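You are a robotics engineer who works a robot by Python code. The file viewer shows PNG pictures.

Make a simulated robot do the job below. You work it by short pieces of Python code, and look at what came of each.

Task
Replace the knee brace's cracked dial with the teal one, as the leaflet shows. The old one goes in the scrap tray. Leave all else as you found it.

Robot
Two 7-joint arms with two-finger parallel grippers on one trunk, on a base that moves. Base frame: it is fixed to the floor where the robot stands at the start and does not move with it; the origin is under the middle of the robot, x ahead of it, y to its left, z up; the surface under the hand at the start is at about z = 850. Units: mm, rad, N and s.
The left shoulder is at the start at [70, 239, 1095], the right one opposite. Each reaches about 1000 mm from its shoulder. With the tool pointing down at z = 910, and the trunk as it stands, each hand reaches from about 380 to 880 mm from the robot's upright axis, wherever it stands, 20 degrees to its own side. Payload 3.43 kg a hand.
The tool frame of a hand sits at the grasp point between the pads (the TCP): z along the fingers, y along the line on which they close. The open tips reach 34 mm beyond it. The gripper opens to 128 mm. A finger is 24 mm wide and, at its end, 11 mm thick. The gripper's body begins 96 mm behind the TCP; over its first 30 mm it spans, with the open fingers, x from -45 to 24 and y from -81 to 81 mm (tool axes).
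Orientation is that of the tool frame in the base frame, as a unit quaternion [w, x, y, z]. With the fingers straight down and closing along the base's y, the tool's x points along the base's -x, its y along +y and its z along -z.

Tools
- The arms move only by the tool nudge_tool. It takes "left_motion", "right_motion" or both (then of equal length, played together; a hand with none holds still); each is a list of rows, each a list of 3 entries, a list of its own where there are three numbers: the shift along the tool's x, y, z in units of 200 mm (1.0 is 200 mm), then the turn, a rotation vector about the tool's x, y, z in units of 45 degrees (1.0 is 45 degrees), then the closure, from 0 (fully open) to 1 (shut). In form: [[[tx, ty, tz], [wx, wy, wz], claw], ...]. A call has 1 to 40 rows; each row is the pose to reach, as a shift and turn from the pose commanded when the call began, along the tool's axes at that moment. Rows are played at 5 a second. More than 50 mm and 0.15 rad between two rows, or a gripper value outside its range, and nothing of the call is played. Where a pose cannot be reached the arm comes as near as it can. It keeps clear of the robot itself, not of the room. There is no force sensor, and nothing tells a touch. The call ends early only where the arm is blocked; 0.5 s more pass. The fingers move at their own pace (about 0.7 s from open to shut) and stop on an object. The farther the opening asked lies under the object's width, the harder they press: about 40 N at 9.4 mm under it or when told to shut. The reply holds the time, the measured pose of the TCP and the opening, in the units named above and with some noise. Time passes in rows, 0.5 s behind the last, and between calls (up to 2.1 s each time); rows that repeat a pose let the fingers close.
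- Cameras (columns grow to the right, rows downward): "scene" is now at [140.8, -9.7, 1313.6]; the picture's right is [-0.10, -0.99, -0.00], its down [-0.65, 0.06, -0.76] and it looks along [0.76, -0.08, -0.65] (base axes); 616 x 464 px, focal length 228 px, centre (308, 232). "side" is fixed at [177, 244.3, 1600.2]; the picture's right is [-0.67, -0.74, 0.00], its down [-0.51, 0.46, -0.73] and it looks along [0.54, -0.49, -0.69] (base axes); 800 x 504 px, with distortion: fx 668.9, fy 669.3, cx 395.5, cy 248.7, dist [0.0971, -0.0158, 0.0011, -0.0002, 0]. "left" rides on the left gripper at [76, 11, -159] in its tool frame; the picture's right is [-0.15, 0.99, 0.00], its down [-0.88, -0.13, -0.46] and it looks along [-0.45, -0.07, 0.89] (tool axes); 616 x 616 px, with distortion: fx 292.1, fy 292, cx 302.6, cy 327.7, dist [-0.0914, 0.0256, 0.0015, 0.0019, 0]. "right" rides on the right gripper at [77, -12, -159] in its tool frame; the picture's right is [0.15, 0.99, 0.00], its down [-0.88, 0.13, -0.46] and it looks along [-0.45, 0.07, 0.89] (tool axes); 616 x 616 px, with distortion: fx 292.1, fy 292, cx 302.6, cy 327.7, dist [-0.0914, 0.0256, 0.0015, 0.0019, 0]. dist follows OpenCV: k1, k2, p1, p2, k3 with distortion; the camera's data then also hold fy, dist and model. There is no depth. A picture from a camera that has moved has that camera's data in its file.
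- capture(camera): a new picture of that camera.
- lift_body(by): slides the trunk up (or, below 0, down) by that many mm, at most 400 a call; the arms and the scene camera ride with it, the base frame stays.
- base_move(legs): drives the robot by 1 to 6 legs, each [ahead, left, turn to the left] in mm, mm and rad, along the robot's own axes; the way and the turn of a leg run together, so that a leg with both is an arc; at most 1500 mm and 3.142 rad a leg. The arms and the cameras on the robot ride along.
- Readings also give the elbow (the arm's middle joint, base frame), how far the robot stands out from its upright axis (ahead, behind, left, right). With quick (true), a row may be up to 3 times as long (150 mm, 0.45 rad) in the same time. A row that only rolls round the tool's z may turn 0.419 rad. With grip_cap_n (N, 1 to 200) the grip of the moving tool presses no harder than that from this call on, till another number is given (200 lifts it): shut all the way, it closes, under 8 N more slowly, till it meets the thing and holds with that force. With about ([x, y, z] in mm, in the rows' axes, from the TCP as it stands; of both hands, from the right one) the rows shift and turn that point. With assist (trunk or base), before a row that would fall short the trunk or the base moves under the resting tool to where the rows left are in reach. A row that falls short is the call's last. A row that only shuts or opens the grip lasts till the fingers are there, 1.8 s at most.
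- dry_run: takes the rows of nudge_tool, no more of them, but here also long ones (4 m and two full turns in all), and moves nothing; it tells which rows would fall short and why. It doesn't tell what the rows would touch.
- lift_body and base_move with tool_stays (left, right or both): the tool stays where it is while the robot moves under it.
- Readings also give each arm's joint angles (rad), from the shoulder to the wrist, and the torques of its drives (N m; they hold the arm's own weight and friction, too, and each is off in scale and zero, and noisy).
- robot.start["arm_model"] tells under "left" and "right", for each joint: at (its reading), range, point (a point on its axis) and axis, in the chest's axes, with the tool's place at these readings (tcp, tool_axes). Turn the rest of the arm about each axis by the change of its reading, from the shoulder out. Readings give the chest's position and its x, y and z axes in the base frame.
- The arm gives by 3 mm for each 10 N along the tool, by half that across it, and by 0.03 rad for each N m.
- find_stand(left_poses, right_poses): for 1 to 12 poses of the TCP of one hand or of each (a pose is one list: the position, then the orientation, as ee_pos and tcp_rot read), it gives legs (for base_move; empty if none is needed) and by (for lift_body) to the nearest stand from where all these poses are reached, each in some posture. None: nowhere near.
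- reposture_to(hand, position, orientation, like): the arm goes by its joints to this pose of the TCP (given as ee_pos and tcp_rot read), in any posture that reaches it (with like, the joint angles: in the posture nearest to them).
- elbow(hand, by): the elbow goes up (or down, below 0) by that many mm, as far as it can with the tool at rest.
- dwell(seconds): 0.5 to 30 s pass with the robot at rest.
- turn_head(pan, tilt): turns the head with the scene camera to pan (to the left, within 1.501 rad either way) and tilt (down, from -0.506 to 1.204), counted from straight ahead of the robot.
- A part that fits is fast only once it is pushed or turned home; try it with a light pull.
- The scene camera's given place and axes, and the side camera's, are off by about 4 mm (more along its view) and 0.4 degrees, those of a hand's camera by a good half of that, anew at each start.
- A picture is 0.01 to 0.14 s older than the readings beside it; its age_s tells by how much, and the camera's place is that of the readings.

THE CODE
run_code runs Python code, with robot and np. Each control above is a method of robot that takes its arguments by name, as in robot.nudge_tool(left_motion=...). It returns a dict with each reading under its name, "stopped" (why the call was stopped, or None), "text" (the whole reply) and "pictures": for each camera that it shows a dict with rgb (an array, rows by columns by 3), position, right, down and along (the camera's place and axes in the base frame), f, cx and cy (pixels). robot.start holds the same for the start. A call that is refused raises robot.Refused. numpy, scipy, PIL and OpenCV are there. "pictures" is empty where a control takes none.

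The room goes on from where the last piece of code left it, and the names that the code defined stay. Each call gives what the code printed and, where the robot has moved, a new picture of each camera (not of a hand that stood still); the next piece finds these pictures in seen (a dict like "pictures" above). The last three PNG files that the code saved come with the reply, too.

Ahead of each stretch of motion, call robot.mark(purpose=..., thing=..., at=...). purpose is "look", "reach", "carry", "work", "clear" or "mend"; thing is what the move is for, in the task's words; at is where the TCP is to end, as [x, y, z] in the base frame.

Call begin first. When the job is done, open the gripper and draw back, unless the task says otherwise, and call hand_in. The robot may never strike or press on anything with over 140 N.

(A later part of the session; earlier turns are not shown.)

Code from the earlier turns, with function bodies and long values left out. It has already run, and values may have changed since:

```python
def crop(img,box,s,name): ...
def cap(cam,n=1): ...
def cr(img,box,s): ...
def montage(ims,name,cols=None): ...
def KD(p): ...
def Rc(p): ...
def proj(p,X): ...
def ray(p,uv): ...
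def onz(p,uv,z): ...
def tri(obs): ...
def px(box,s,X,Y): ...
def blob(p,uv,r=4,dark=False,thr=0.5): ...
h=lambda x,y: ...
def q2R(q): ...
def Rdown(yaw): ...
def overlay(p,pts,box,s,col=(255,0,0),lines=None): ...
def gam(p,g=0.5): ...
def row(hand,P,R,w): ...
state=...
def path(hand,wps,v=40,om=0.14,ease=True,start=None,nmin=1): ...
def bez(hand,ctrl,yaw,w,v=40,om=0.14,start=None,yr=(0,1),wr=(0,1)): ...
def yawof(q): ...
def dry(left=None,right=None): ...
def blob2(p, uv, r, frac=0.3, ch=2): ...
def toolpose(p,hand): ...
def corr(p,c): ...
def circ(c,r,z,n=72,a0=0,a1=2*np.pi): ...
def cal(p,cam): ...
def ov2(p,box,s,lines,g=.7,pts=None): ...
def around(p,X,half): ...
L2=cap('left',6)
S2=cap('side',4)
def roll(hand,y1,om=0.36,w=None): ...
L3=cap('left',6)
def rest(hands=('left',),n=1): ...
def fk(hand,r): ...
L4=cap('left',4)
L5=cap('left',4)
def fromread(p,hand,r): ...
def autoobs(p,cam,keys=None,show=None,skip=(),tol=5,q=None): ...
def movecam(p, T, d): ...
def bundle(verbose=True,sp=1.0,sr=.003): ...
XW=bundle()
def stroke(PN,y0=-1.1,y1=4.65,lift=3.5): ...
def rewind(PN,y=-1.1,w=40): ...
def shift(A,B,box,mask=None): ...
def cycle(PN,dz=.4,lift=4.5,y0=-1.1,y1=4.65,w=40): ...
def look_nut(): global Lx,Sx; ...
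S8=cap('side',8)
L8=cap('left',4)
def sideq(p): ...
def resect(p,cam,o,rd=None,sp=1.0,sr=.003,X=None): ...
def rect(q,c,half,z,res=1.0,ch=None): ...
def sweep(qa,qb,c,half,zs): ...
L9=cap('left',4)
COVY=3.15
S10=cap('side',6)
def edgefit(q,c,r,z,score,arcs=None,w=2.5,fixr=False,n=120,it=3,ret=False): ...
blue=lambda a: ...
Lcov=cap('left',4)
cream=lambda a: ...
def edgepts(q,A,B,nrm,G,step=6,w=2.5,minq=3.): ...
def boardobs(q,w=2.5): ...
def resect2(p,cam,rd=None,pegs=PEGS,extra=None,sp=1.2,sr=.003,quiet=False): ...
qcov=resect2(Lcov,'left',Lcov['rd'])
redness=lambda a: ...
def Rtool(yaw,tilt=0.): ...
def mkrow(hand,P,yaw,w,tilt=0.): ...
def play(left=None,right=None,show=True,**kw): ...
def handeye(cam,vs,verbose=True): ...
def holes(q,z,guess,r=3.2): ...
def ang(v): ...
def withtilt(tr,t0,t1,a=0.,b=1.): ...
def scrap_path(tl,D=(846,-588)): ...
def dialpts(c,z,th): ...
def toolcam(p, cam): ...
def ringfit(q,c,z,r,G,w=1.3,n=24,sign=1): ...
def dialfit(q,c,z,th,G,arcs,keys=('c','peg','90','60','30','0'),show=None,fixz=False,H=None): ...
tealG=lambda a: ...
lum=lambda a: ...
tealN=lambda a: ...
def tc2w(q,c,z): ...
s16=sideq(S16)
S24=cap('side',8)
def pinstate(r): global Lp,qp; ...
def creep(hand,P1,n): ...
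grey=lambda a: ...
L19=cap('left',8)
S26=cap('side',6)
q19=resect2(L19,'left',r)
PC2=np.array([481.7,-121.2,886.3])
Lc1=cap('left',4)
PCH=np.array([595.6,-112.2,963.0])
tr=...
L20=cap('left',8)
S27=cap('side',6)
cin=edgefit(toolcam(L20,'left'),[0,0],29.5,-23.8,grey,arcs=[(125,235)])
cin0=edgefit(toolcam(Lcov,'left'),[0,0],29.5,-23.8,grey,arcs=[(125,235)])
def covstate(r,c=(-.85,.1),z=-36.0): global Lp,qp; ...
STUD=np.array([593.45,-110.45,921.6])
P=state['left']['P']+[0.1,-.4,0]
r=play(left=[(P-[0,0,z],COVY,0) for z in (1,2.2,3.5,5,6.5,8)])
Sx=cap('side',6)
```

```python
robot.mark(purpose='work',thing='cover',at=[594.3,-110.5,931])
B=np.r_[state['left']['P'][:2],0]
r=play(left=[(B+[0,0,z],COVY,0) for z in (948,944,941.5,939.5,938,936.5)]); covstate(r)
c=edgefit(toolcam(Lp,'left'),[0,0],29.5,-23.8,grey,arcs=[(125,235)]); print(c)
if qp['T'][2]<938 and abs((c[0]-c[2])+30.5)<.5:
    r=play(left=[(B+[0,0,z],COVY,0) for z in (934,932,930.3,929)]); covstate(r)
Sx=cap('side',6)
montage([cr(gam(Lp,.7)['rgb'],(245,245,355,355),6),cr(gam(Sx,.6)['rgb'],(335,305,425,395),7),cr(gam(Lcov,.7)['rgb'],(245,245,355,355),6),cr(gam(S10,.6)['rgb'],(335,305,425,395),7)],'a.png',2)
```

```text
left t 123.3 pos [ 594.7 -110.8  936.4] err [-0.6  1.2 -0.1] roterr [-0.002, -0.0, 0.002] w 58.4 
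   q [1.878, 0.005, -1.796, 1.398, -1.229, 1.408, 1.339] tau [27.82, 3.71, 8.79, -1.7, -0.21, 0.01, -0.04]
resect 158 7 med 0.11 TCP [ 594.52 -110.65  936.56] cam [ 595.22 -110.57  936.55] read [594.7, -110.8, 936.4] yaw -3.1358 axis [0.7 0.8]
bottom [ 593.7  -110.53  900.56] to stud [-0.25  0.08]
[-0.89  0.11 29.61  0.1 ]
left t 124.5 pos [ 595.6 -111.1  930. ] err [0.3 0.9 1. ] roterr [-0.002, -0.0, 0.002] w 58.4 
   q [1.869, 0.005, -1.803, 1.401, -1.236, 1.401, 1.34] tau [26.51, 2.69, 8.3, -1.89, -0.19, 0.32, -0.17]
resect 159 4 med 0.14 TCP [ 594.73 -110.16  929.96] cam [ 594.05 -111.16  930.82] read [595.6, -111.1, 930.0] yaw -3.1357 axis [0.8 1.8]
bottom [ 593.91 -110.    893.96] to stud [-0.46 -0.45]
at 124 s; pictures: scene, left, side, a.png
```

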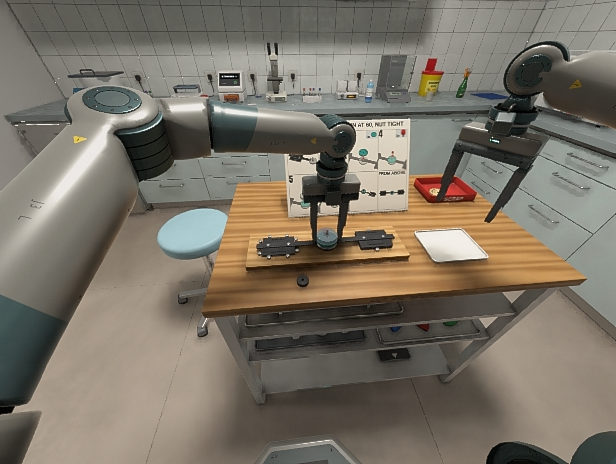

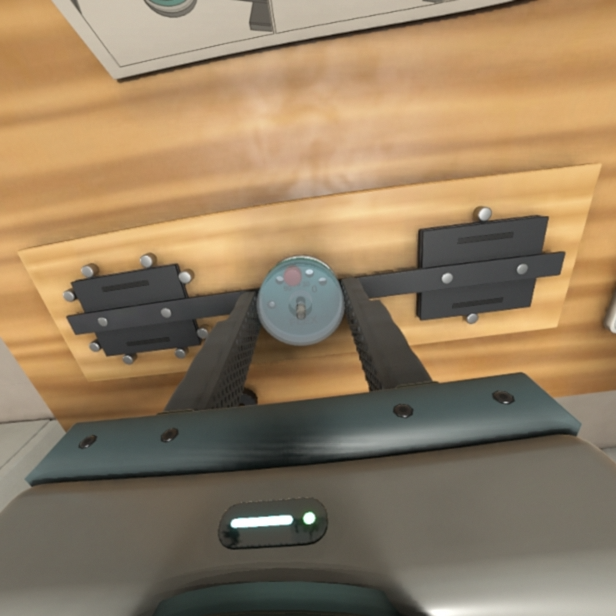

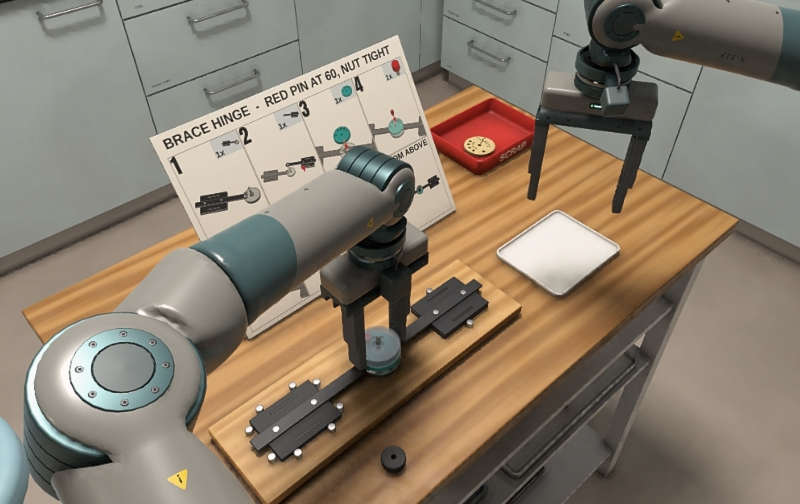

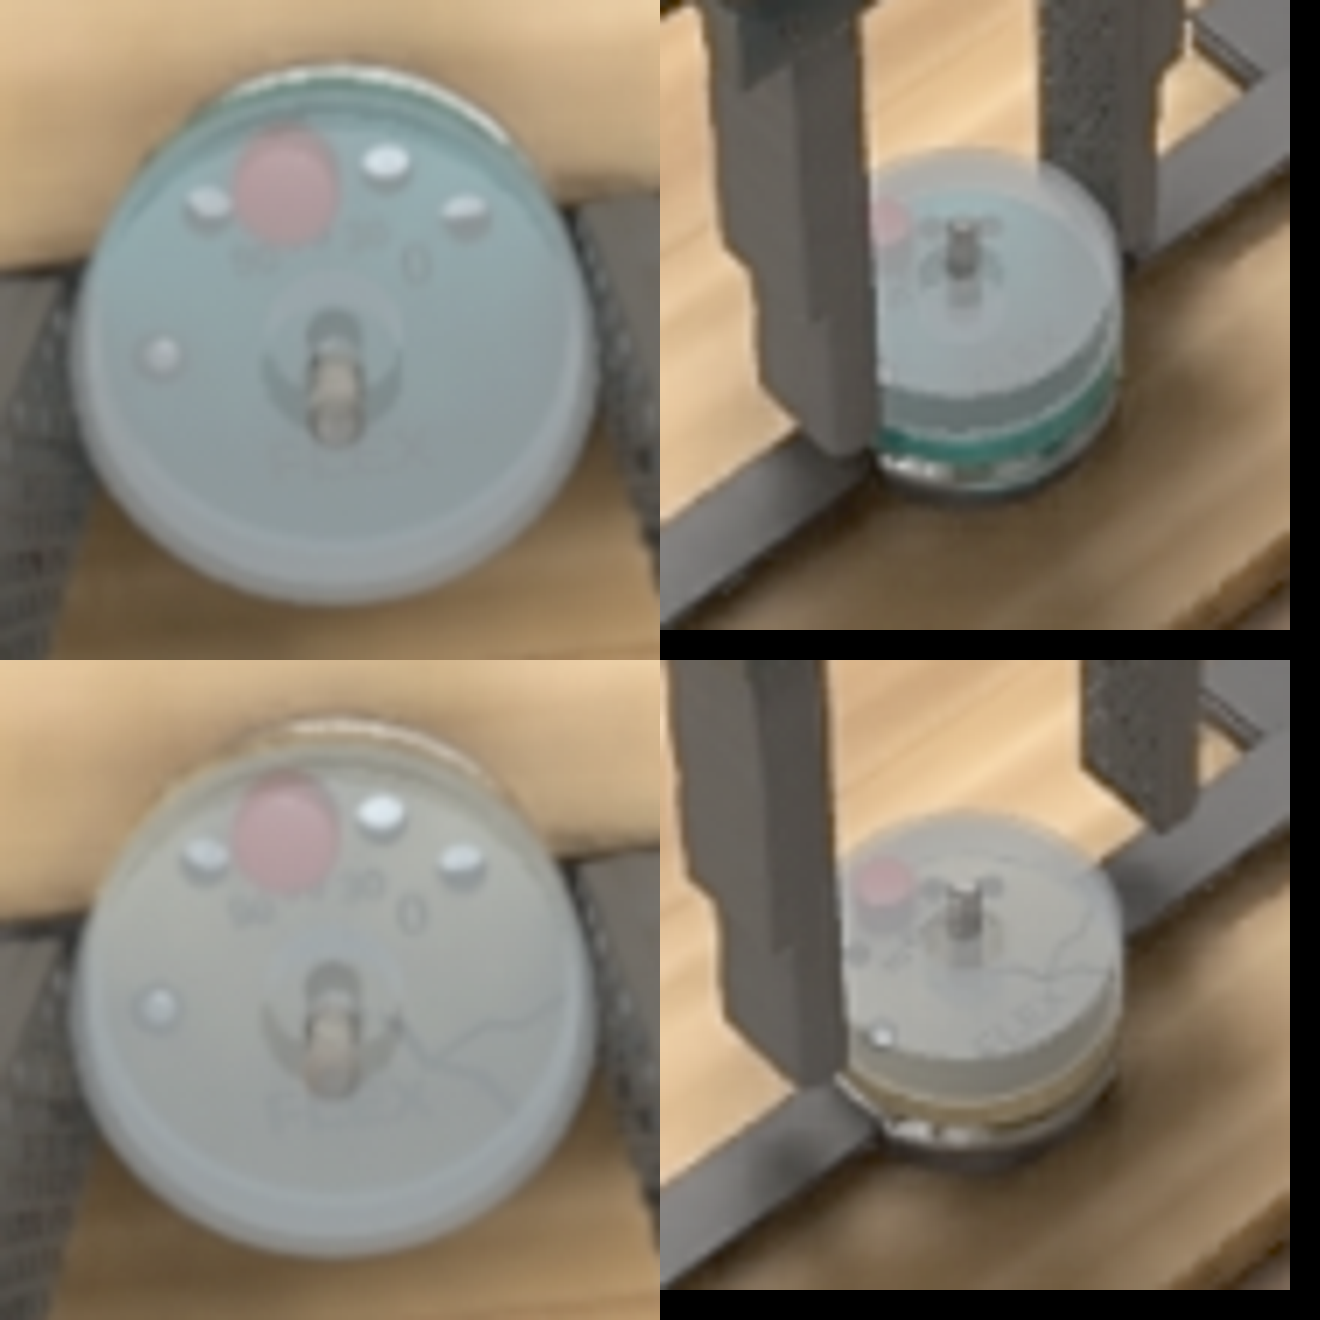

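```python
dark=lambda a:-a[...,0]
nh=onz(q19,blob(L19,np.array([181.,318.]),r=5,dark=True),865.2)[0]; ns=onz(s16,blob(S24,px((350,430),8,348,214),r=3,dark=True),865.2)[0]; print('nut',nh,ns)
robot.mark(purpose='clear',thing='cover',at=[594.5,-110.5,960])
P=B+[0,0,930]
r=play(left=[(P,COVY,64),(P,COVY,72)])
NY=3.9; PNH=np.array([nh[0]+1.0,nh[1]-1.8,900.])
robot.mark(purpose='reach',thing='nut',at=[nh[0].round(1),nh[1].round(1),900])
tr=[(P+[0,0,8],COVY,72),(P+[0,0,24],COVY,70)]
tr+=bez('left',[P+[0,0,72],[PNH[0],PNH[1],1005],PNH+[0,0,6]],NY,46,v=34,start=tr[-1],wr=(.15,.6),yr=(.1,.9))+[(PNH,NY,46)]
print(np.array([np.r_[x[0],x[1],x[2]] for x in tr]))
r=play(left=tr)
L21=cap('left',8); L21['rd']=dict(r); q21=resect2(L21,'left',r)
nc=edgefit(q21,nh,14.6,865.2,dark,arcs=[(140,310)]); print('nut',nc)
montage([ov2(q21,(260,255,340,335),8,[circ(nc,nc[2],865.2),circ(nc,3,865.2,20)],.6),cr(gam(L21,.8)['rgb'],around(q21,[594,-110,900],70),5)],'a.png')
```

```text
nut [480.99 -33.79 865.2 ] [480.44 -33.81 865.2 ]
left t 125.3 pos [ 595.7 -110.9  929.9] err [ 0.4  1.1 -0.1] roterr [-0.0, 0.002, 0.002] w 72.6 
   q [1.881, 0.002, -1.819, 1.4, -1.22, 1.391, 1.335] tau [27.94, 2.35, 9.11, -2.04, -0.07, 0.03, -0.16]
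[[ 595.3  -112.    938.      3.15   72.  ]
 [ 595.3  -112.    954.      3.15   70.  ]
 [ 591.13 -109.19  968.73    3.15   70.  ]
 [ 571.53  -95.97  983.27    3.26   66.18]
 [ 548.82  -80.66  986.37    3.39   58.76]
 [ 526.31  -65.48  981.46    3.52   51.33]
 [ 506.05  -51.81  968.72    3.66   46.  ]
 [ 490.85  -41.56  948.21    3.79   46.  ]
 [ 483.03  -36.29  921.78    3.9    46.  ]
 [ 481.99  -35.59  906.      3.9    46.  ]
 [ 481.99  -35.59  900.      3.9    46.  ]]
left t 127.9 pos [482.4 -31.5 900.9] err [0.41 4.09 0.9 ] roterr [0.001, -0.002, 0.001] w 46.2 
   q [2.011, 0.175, -1.946, 1.948, -1.253, 1.159, 2.382] tau [23.95, 1.25, 8.3, -1.62, -0.2, 0.04, -0.04]
resect 87 7 med 0.16 TCP [482.28 -32.26 901.72] cam [481.54 -31.58 901.58] read [482.4, -31.5, 900.9] yaw -2.3842 axis [0.7 3.1]
nut [481.5  -32.8   14.85   0.14]
at 128 s; pictures: scene, left, side, a.png
```

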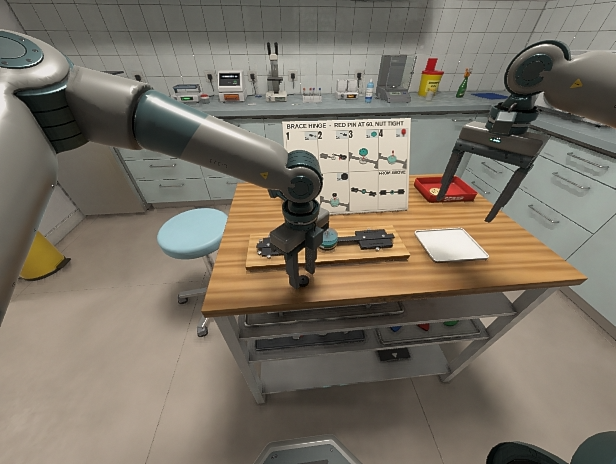

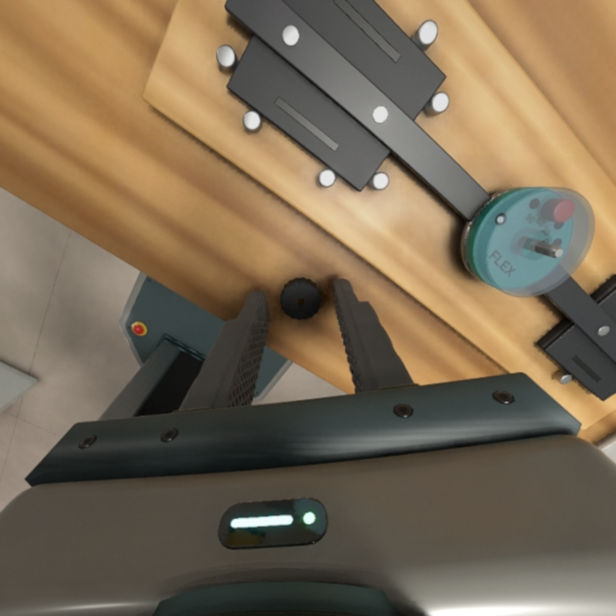

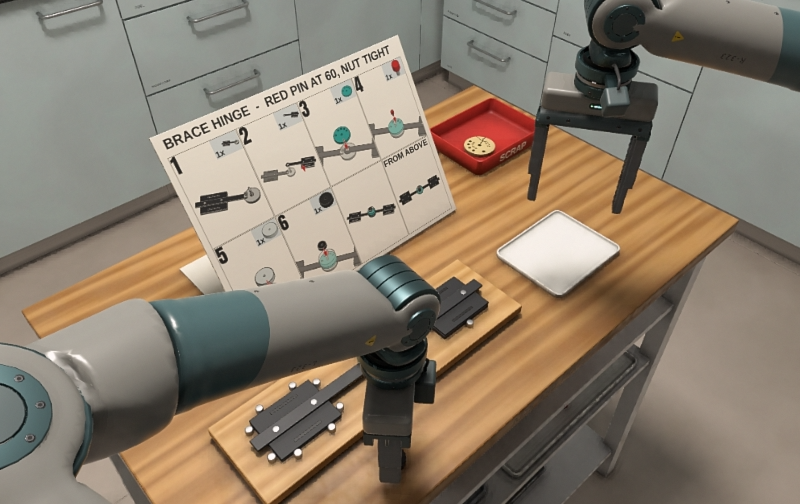

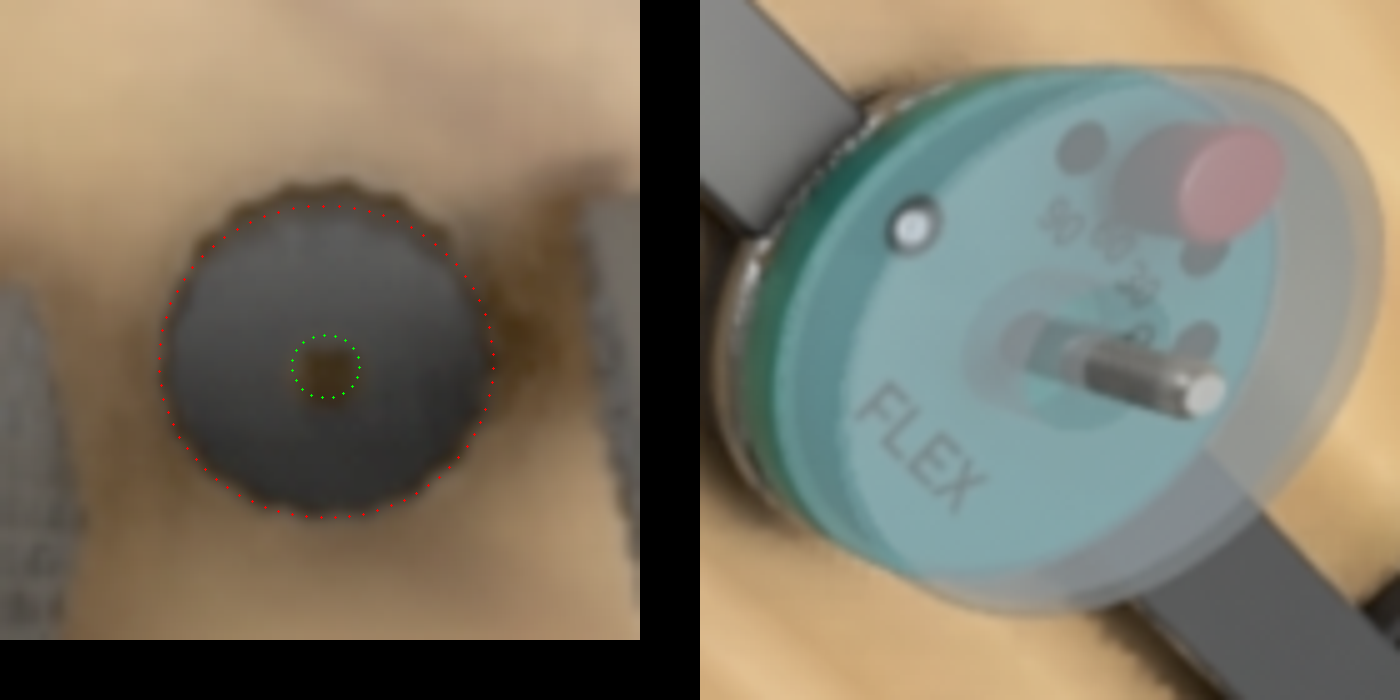

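```python
b=around(q21,[594,-110,900],70); STUD=onz(q21,px(b,5,505,393),921.6)[0]; print('stud',STUD, 'nut hole',onz(q21,px((260,255),8,328,377),865.2))
robot.mark(purpose='reach',thing='nut',at=[481,-33.6,887.5])
PN1=np.array([481.0,-36.4,886.4])
r=play(left=[(PN1+[0,0,z],NY,w) for z,w in ((9,44),(4,42),(1.5,40),(0,38))])
L22=cap('left',8); L22['rd']=dict(r); q22=resect2(L22,'left',r)
def nutin(p,z=-22.2): return edgefit(toolcam(p,'left'),[0,0],14.4,z,dark,arcs=[(130,230)],fixr=True,w=2)
print('nut in hand',nutin(L22),'ref centred',nutin(L3),nutin(L4),nutin(L5))
montage([cr(gam(p,.6)['rgb'],(260,265,340,345),8) for p in (L22,L4)],'a.png')
```

```text
stud [ 594.27 -109.34  921.6 ] nut hole [[480.79 -33.5  865.2 ]]
left t 129.6 pos [479.3 -34.3 887.4] err [-1.7  2.1  1. ] roterr [0.006, 0.002, -0.0] w 37.6 
   q [1.991, 0.162, -1.962, 1.948, -1.274, 1.145, 2.398] tau [24.98, 1.98, 7.88, -1.33, -0.21, 0.11, -0.1]
resect 76 6 med 0.19 TCP [480.8  -33.99 887.49] cam [480.55 -34.55 887.39] read [479.3, -34.3, 887.4] yaw -2.3842 axis [-3.3  7.3]
nut in hand [ 0.74  0.04 14.4   0.18] ref centred [-0.27 -0.03 14.4   0.17] [-0.22 -0.04 14.4   0.15] [-0.28 -0.08 14.4   0.15]
at 130 s; pictures: scene, left, side, a.png
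```

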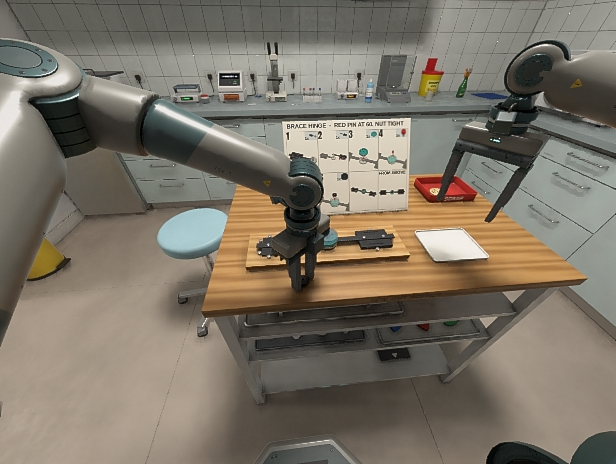

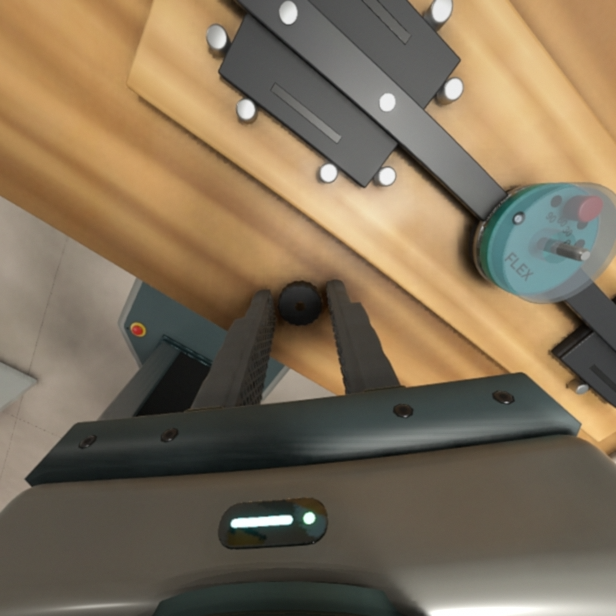

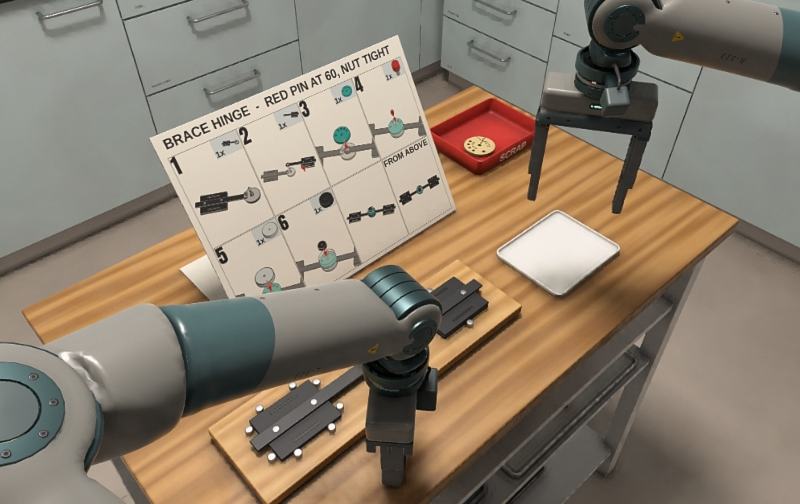

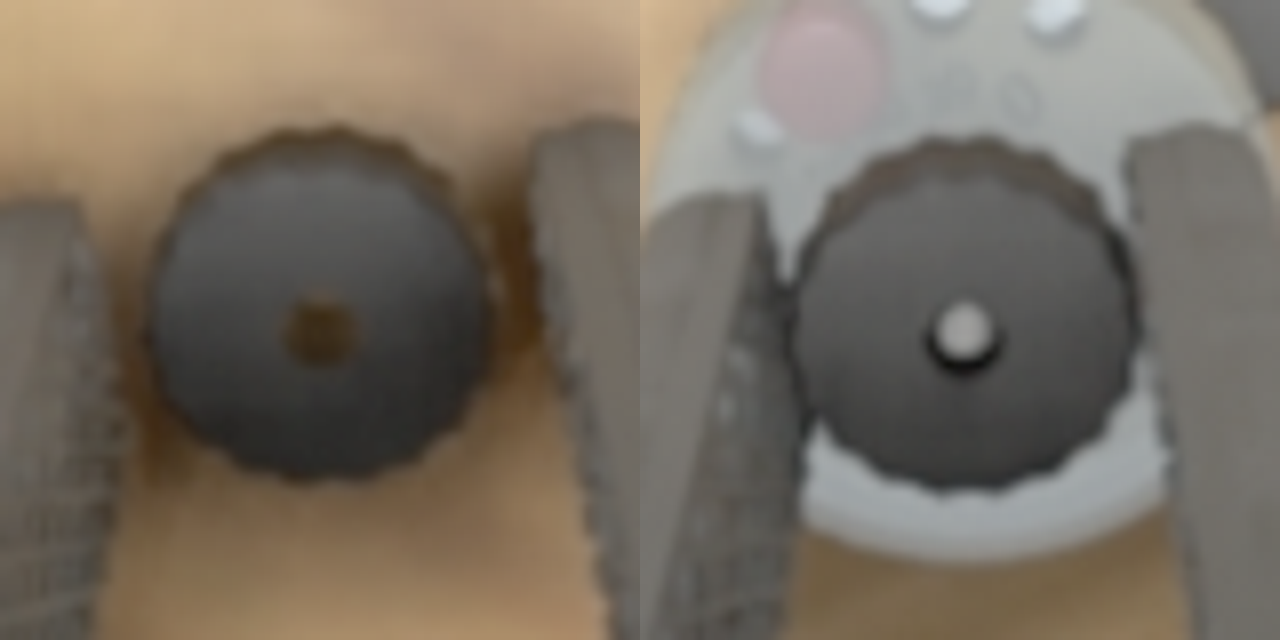

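```python
PN2=PN1+[.45,.45,0]
r=play(left=[(PN2,NY,33),(PN2,NY,0),(PN2,NY,0)],grip_cap_n=200)
robot.mark(purpose='carry',thing='nut',at=[594,-110,964])
PNS=np.array([595.2,-111.6,964.0]); Y1=4.65
tr=[(PN2+[0,0,6],NY,0)]
tr+=bez('left',[PN2+[0,0,110],[580,-102,1010],[595.2,-111.6,1000],PNS+[0,0,9]],Y1,0,v=32,start=tr[-1],yr=(.15,.92))+[(PNS+[0,0,z],Y1,0) for z in (4,1.5,0)]
dry(left=tr)
r=play(left=tr)
L23=cap('left',8); L23['rd']=dict(r); S28=cap('side',8); q23=resect2(L23,'left',r)
nin=nutin(L23); print('nut in hand',nin,'bottom',tc2w(q23,nin[:2],-37.7))
print('cover',edgefit(q23,[594,-110],29.5,907.4,grey,arcs=[(35,145)]),'by side',edgefit(sideq(S28),[594,-110],29.5,907.4,grey,arcs=[(100,200)]))
for k in('r1','r2'): print(k,onz(q23,autoobs(L23,'left',keys=[k],q=q23)[k],XW[k][2]))
montage([cr(gam(L23,.6)['rgb'],(250,235,350,340),7),cr(gam(S28,.6)['rgb'],(335,300,425,390),8)],'a.png')
```

```text
left t 130.6 pos [479.4 -33.9 887.6] err [-2.05  2.05  1.2 ] roterr [0.005, 0.004, -0.0] w 29.3 
   q [1.991, 0.162, -1.962, 1.946, -1.272, 1.147, 2.396] tau [24.86, 2.04, 8.96, -1.79, -0.17, 0.1, -0.15]
12 every row is in reach
left t 133.4 pos [ 594.5 -109.1  964.4] err [-0.7  2.5  0.4] roterr [-0.001, 0.001, 0.003] w 29.3 
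   q [2.047, -0.037, -1.979, 1.377, -1.0, 1.29, 2.744] tau [26.84, 3.32, 7.6, -3.81, -0.11, -0.04, -0.04]
resect 82 6 med 0.23 TCP [ 595.38 -110.3   965.51] cam [ 596.45 -109.36  964.74] read [594.5, -109.1, 964.4] yaw -1.6310 axis [-1.1 -0. ]
nut in hand [ 0.37 -0.34 14.4   0.16] bottom [ 595.7  -109.95  927.81]
cover [ 595.69 -104.     27.1     0.07] by side [ 596.7  -119.91   34.75    1.16]
r1 [[595.54  52.38 882.26]]
r2 [[595.2   -3.7  882.34]]
at 133 s; pictures: scene, left, side, a.png
```

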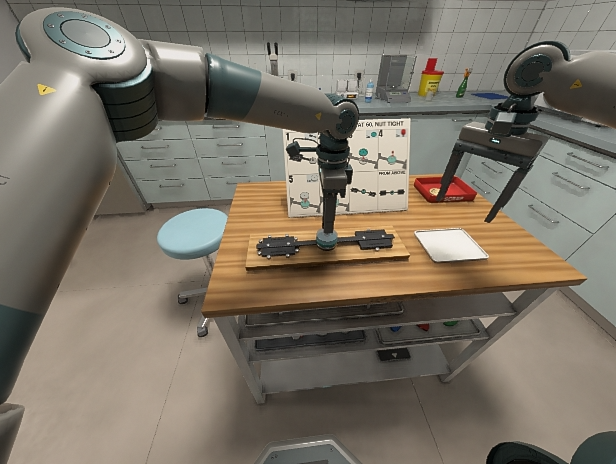

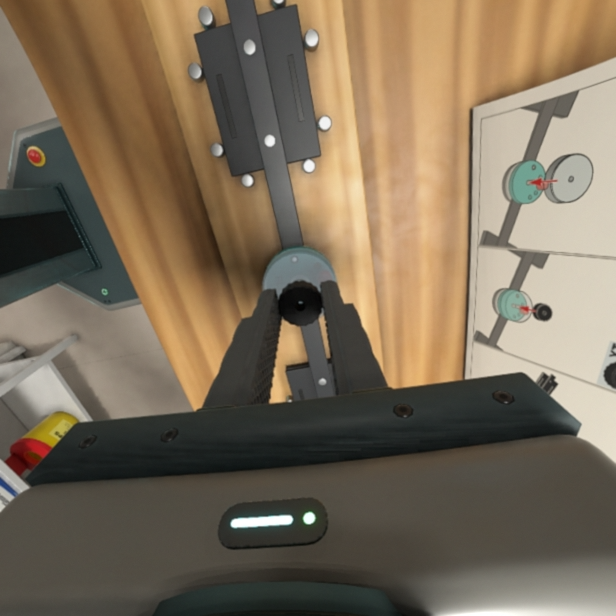

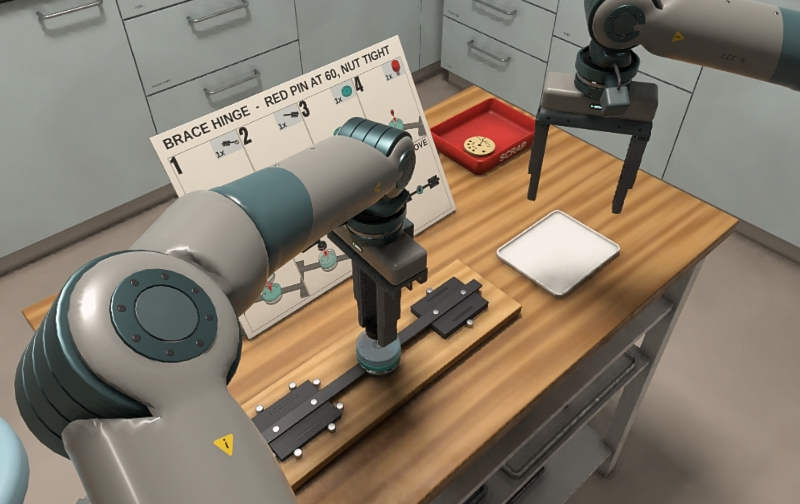

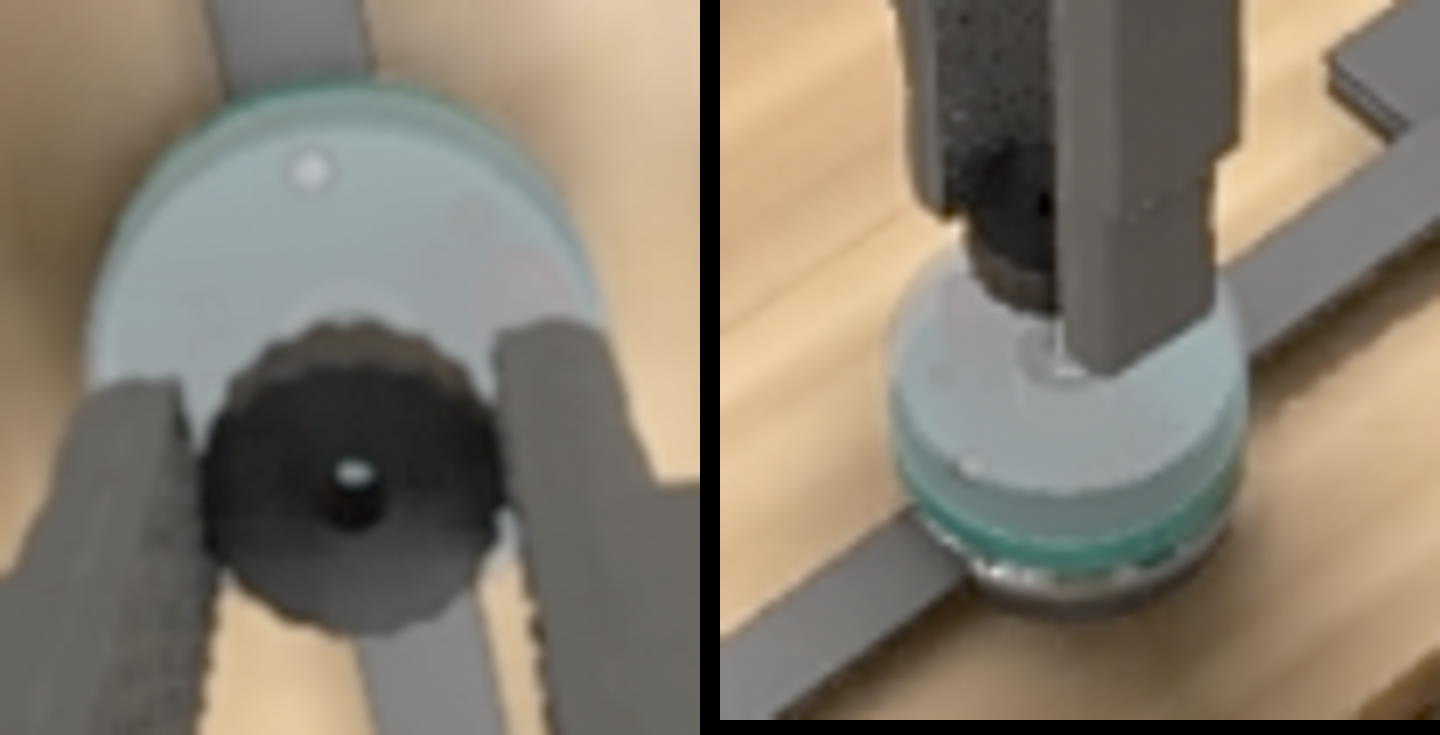

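```python
q8b=resect2(L8,'left',L8['rd'])
p8=onz(q8b,blob(L8,px((255,230),8,325,220),r=3),894.5)[0]; p23=onz(q23,blob(L23,px((250,235),7,310,171),r=3),894.5)[0]; print(p8,p23,'-> stud',np.array([593.8,-110.35])+(p23-p8)[:2])
print('cover-seat view',onz(qp,px((245,245),6,335,421),921.6),'first',onz(qcov,px((245,245),6,333,1070-660),921.6))
print('side shift of cover vs S8',shift(S8,S28,(358,355,398,374)))
u=blob(L22,np.array([584.,255.]),r=4); print(tri([(q21,px(b,5,505,393)),(q22,u),(qp,px((245,245),6,335,421))]))
print('q9 for comparison',onz(resect2(L9,'left',L9['rd']),px((450,110),8,1032,729),921.6))
```

```text
resect 93 8 med 0.2 TCP [ 594.13 -109.14  976.57] cam [ 594.46 -109.58  976.69] read [593.8, -110.6, 975.4] yaw -1.6353 axis [-3.2  3.4]
[593.92 -89.2  894.5 ] [594.72 -89.36 894.5 ] -> stud [ 594.61 -110.5 ]
cover-seat view [[ 595.23 -110.51  921.6 ]] first [[ 594.96 -110.68  921.6 ]]
side shift of cover vs S8 [-0.38 -0.42]
(array([ 594.69, -110.43,  920.43]), [array([0.1, 0.1]), array([-0.1, -0.1]), array([0., 0.])])
resect 83 5 med 0.11 TCP [481.8  -32.9  888.16] cam [481.81 -34.06 888.82] read [481.6, -32.9, 886.6] yaw -2.5851 axis [-4.4  9.3]
q9 for comparison [[ 593.3  -109.59  921.6 ]]
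at 133 s; pictures: none, as the robot has not moved
```

```python
STUD=np.array([594.45,-110.45,921.6])
r=play(left=creep('left',PNS+[-1.0,-.45,-4],4)); covstate(r,c=(.3,-.2),z=-37.7)
```

```text
left t 134.5 pos [ 593.3 -109.7  960.1] err [-0.9   2.35  0.1 ] roterr [-0.001, 0.001, 0.003] w 29.3 
   q [2.044, -0.037, -1.983, 1.386, -1.004, 1.281, 2.751] tau [27.08, 3.83, 7.39, -2.87, -0.1, -0.04, -0.02]
resect 86 6 med 0.21 TCP [ 593.4  -110.95  961.63] cam [ 592.95 -111.29  961.18] read [593.3, -109.7, 960.1] yaw -1.6311 axis [-1.3  1. ]
bottom [ 593.57 -110.63  923.93] to stud [0.88 0.18]
at 135 s; pictures: scene, left, side
```

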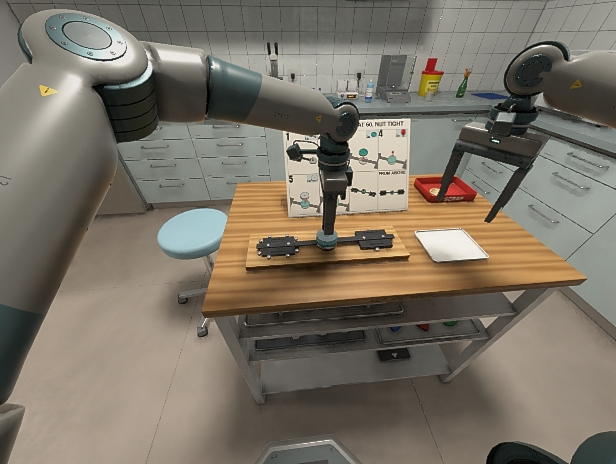

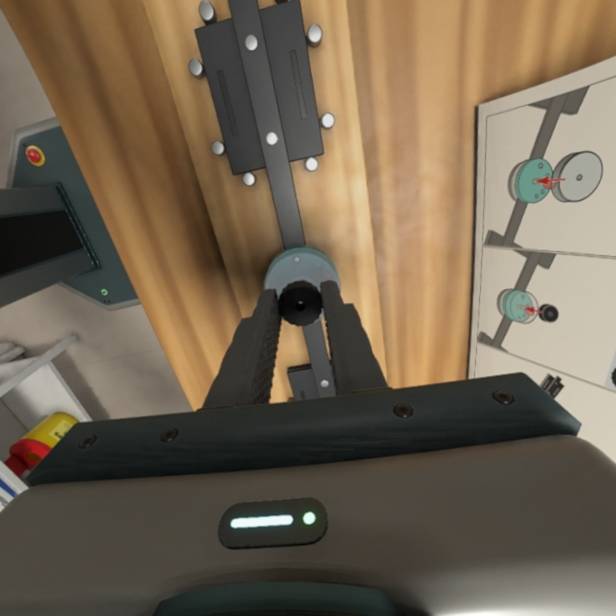

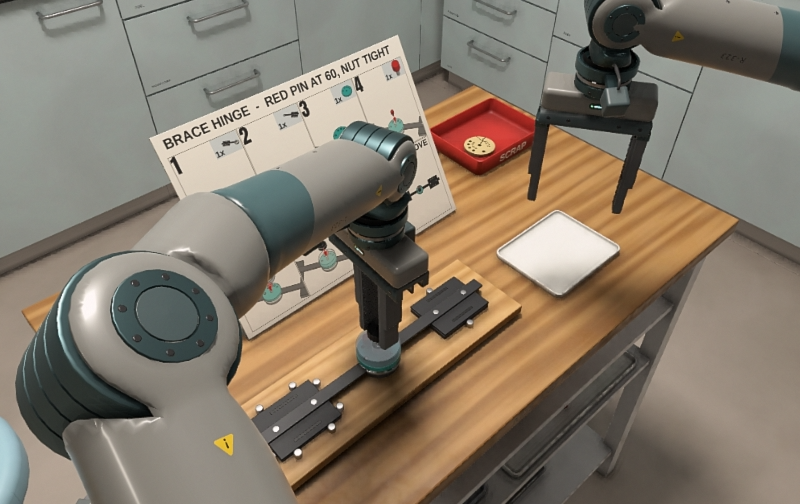

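```python
robot.mark(purpose='work',thing='nut',at=[594.3,-110.7,955.5])
P=state['left']['P']+[0.5,0.05,0]
r=play(left=[(P-[0,0,z],Y1,0) for z in (.6,1.5,2.6,3.8,5,6.2)]); covstate(r,c=(.3,-.2),z=-37.7); print(nutin(Lp)); Sx=cap('side',6)
montage([cr(gam(Lp,.6)['rgb'],(250,235,350,340),7),cr(gam(Sx,.6)['rgb'],(335,300,425,390),8)],'a.png')
```

```text
left t 136.1 pos [ 593.1 -110.7  952.2] err [-1.6  1.3 -1.6] roterr [-0.001, 0.001, 0.003] w 29.3 
   q [2.035, -0.038, -1.988, 1.389, -1.012, 1.271, 2.754] tau [27.1, 5.16, 7.09, -2.89, -0.28, 0.07, -0.04]
resect 78 6 med 0.22 TCP [ 593.68 -110.96  954.65] cam [ 592.85 -111.19  955.1 ] read [593.1, -110.7, 952.2] yaw -1.6322 axis [-1.5 -0.4]
bottom [ 593.84 -110.69  916.95] to stud [0.61 0.24]
[ 0.46 -0.12 14.4   0.14]
at 136 s; pictures: scene, left, side, a.png
```

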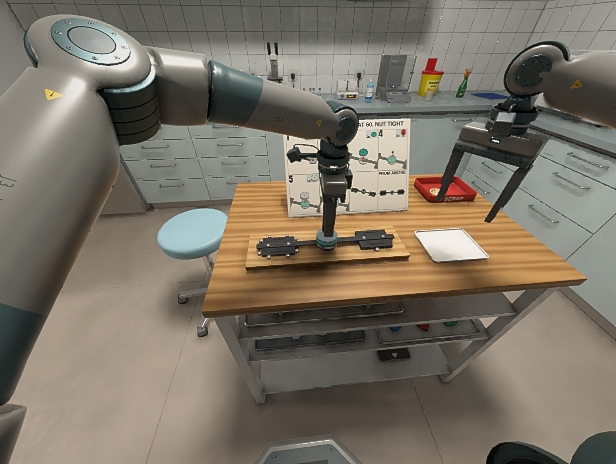

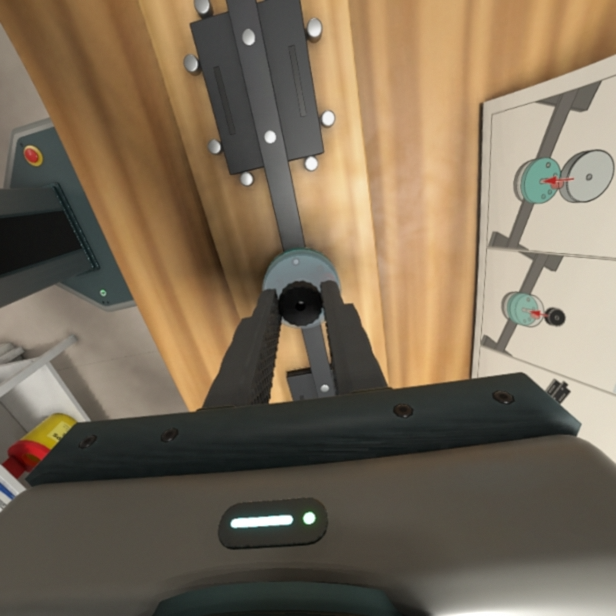

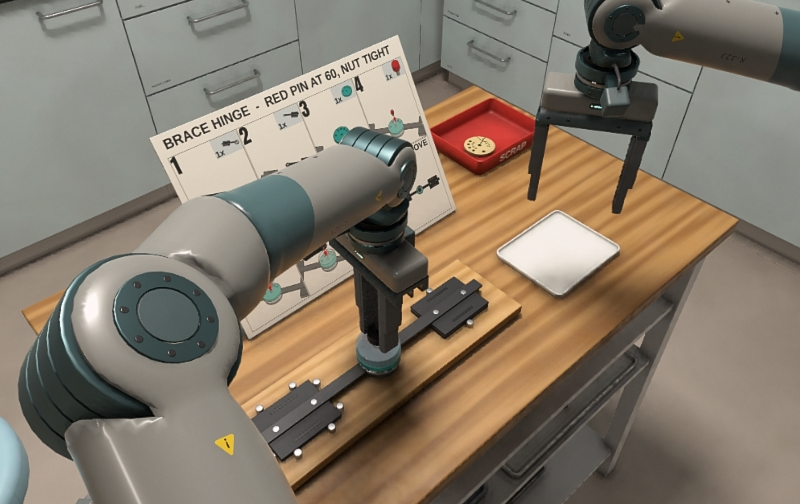

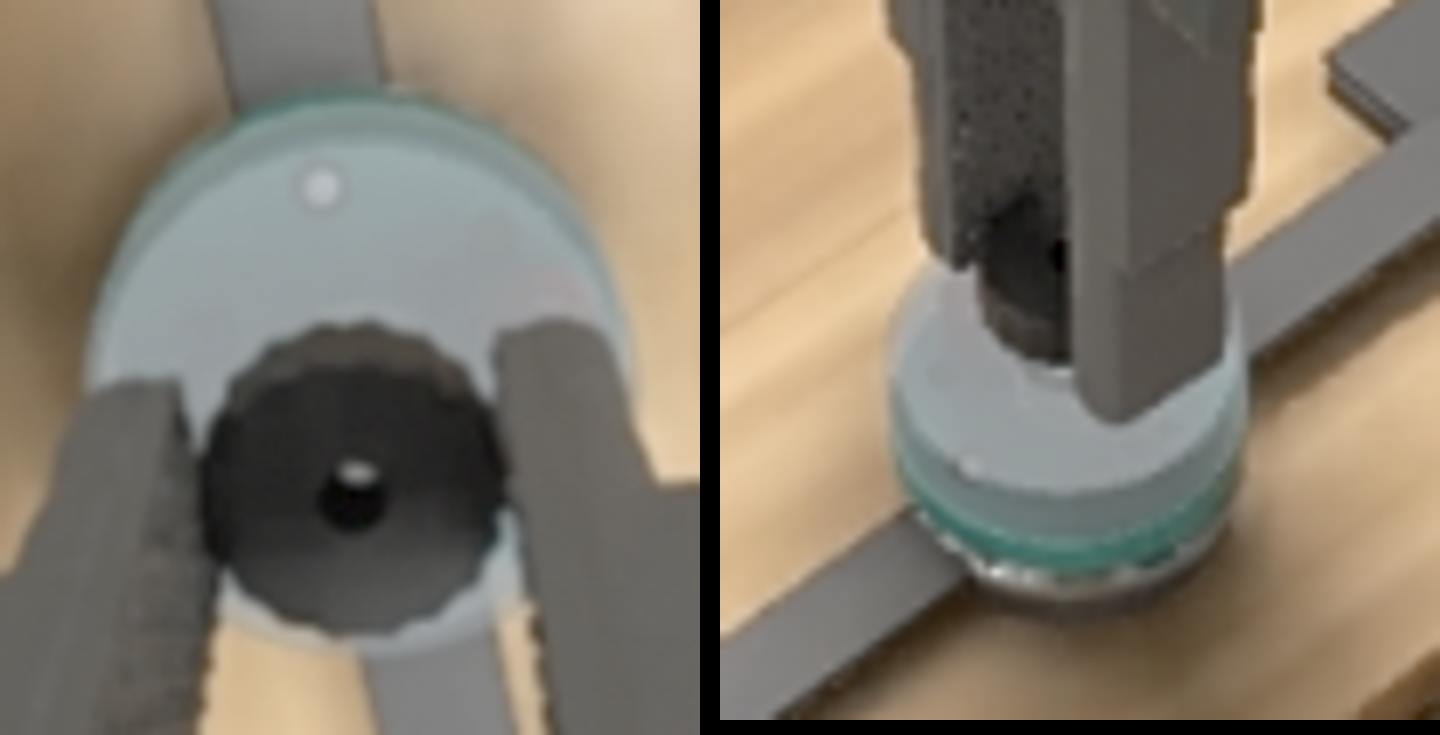

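```python
robot.mark(purpose='work',thing='nut',at=[594.3,-110.5,947.5])
PT=np.array([595.0,-111.8,946.0])
r=play(left=creep('left',PT,5)); covstate(r,c=(.3,-.2),z=-37.7); Lt0=Lp; St0=cap('side',6); print(nutin(Lp))
montage([cr(gam(Lp,.6)['rgb'],(250,235,350,340),7),cr(gam(St0,.6)['rgb'],(335,300,425,390),8)],'a.png')
```

```text
left t 137.2 pos [ 593.5 -110.   949.1] err [-1.5  1.8  3.1] roterr [0.0, 0.003, 0.003] w 29.3 
   q [2.03, -0.04, -1.991, 1.389, -1.016, 1.267, 2.754] tau [23.84, 2.66, 5.32, -2.28, -0.16, -0.13, -0.08]
resect 80 6 med 0.29 TCP [ 593.59 -110.66  950.24] cam [ 594.33 -109.86  949.84] read [593.5, -110.0, 949.1] yaw -1.6316 axis [-2.5  0.5]
bottom [ 593.71 -110.36  912.54] to stud [ 0.74 -0.09]
[ 0.52 -0.15 14.4   0.15]
at 137 s; pictures: scene, left, side, a.png
```

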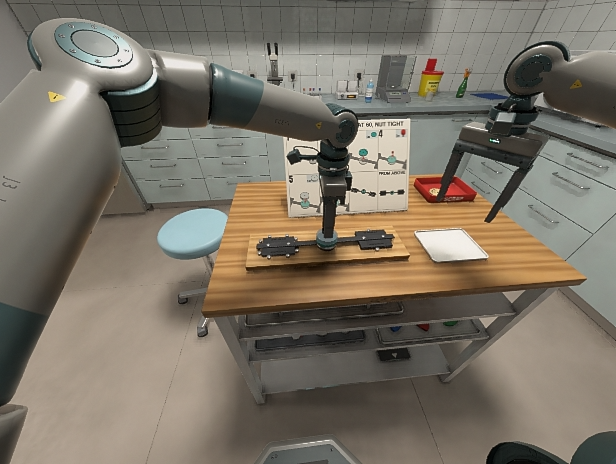

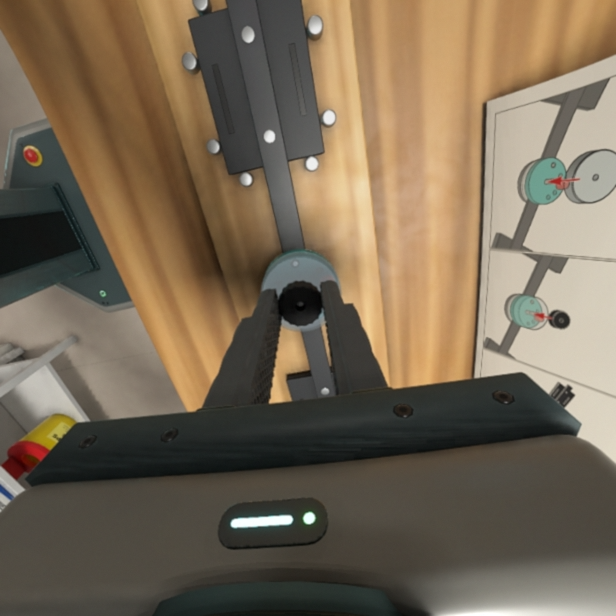

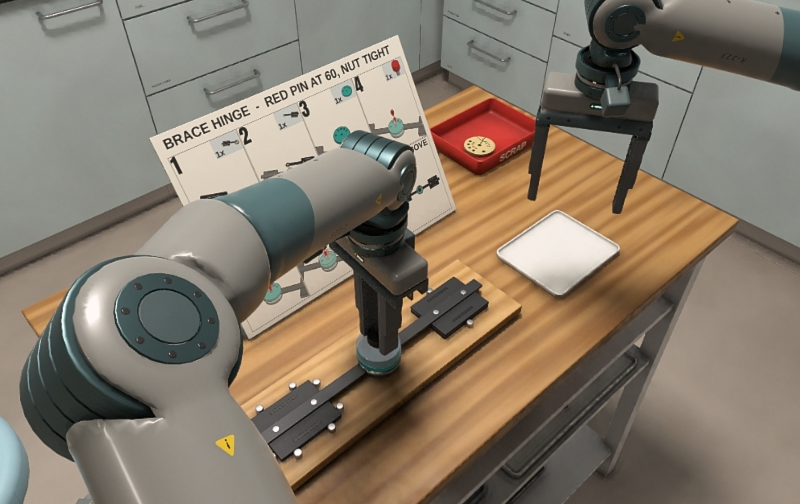

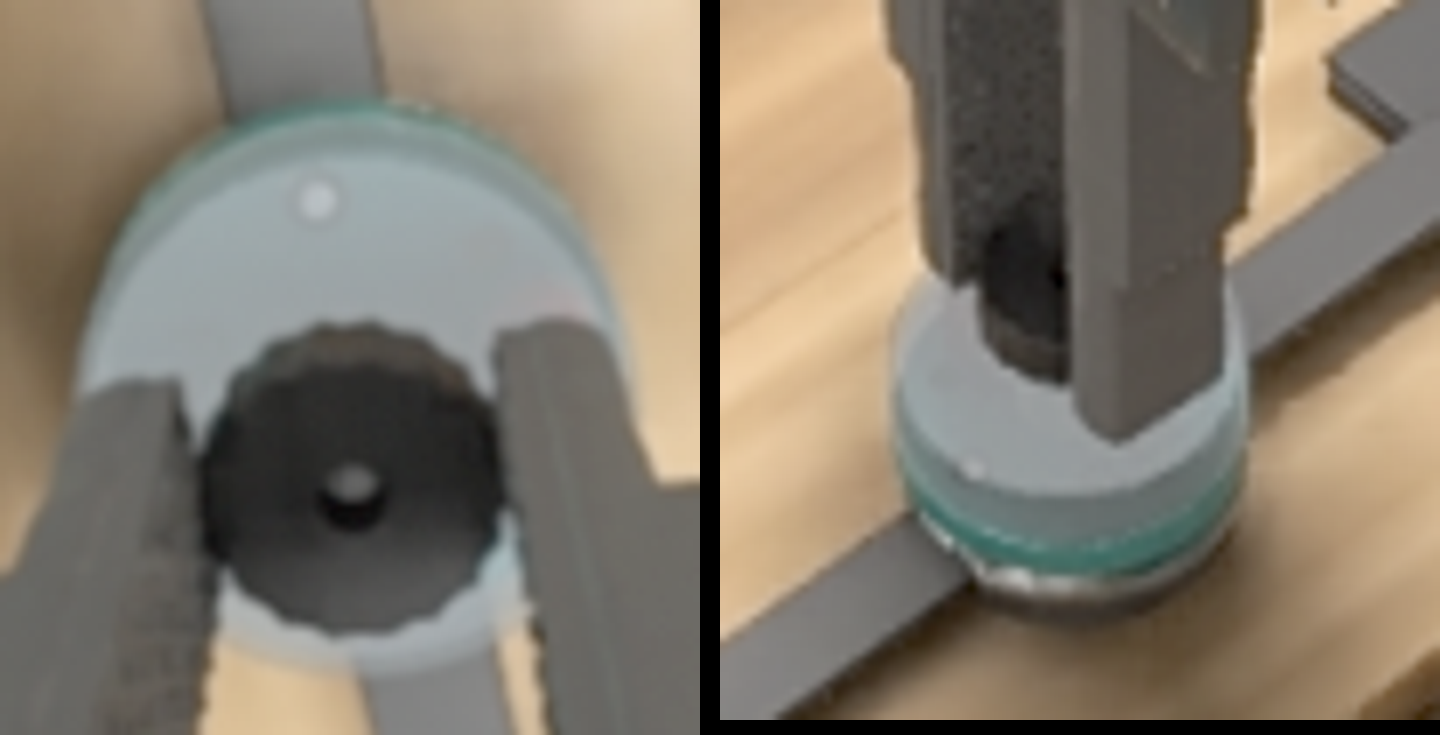

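```python
Y0=-1.1
PT=np.array([595.1,-111.8,946.8])
robot.mark(purpose='work',thing='nut',at=[594.3,-110.5,948.5])
tr=[(PT,Y1-.12,0)]+path('left',[(PT,Y0,0)],om=.38,start=(PT,Y1-.12,0))
r=play(left=tr)
def tightlook(r,ref=L2):
    global Lt,St
    Lt=cap('left',6); Lt['rd']=dict(r); St=cap('side',6); q=resect2(Lt,'left',r)
    n1=shift(ref,Lt,(275,278,325,332),lambda x,y:(np.hypot(x-299.5,y-304)>15)&(np.hypot(x-299.5,y-304)<26)); s1=shift(ref,Lt,(295,301,304,308)); print('nut',n1,'stud',s1,'stud-nut',s1-n1)
    montage([cr(gam(p,.6)['rgb'],(335,310,425,400),6) for p in (S2,St)]+[cr(gam(p,.5)['rgb'],(255,250,345,340),6) for p in (ref,Lt)],'a.png',2)
tightlook(r)
```

```text
left t 141.3 pos [ 593.1 -111.1  948.5] err [-2.   0.7  1.7] roterr [-0.001, 0.003, 0.004] w 29.3 
   q [1.712, 0.019, -1.515, 1.391, -1.443, 1.651, -2.859] tau [26.91, -0.18, 8.69, 0.51, 0.26, 0.36, -0.11]
resect 86 7 med 0.21 TCP [ 593.51 -110.3   949.42] cam [ 594.94 -109.71  949.45] read [593.1, -111.1, 948.5] yaw -1.0980 axis [-2.3 -3.2]
nut [ 0.76 -0.99] stud [ 0.92 -2.33] stud-nut [ 0.16 -1.33]
at 141 s; pictures: scene, left, side, a.png
```

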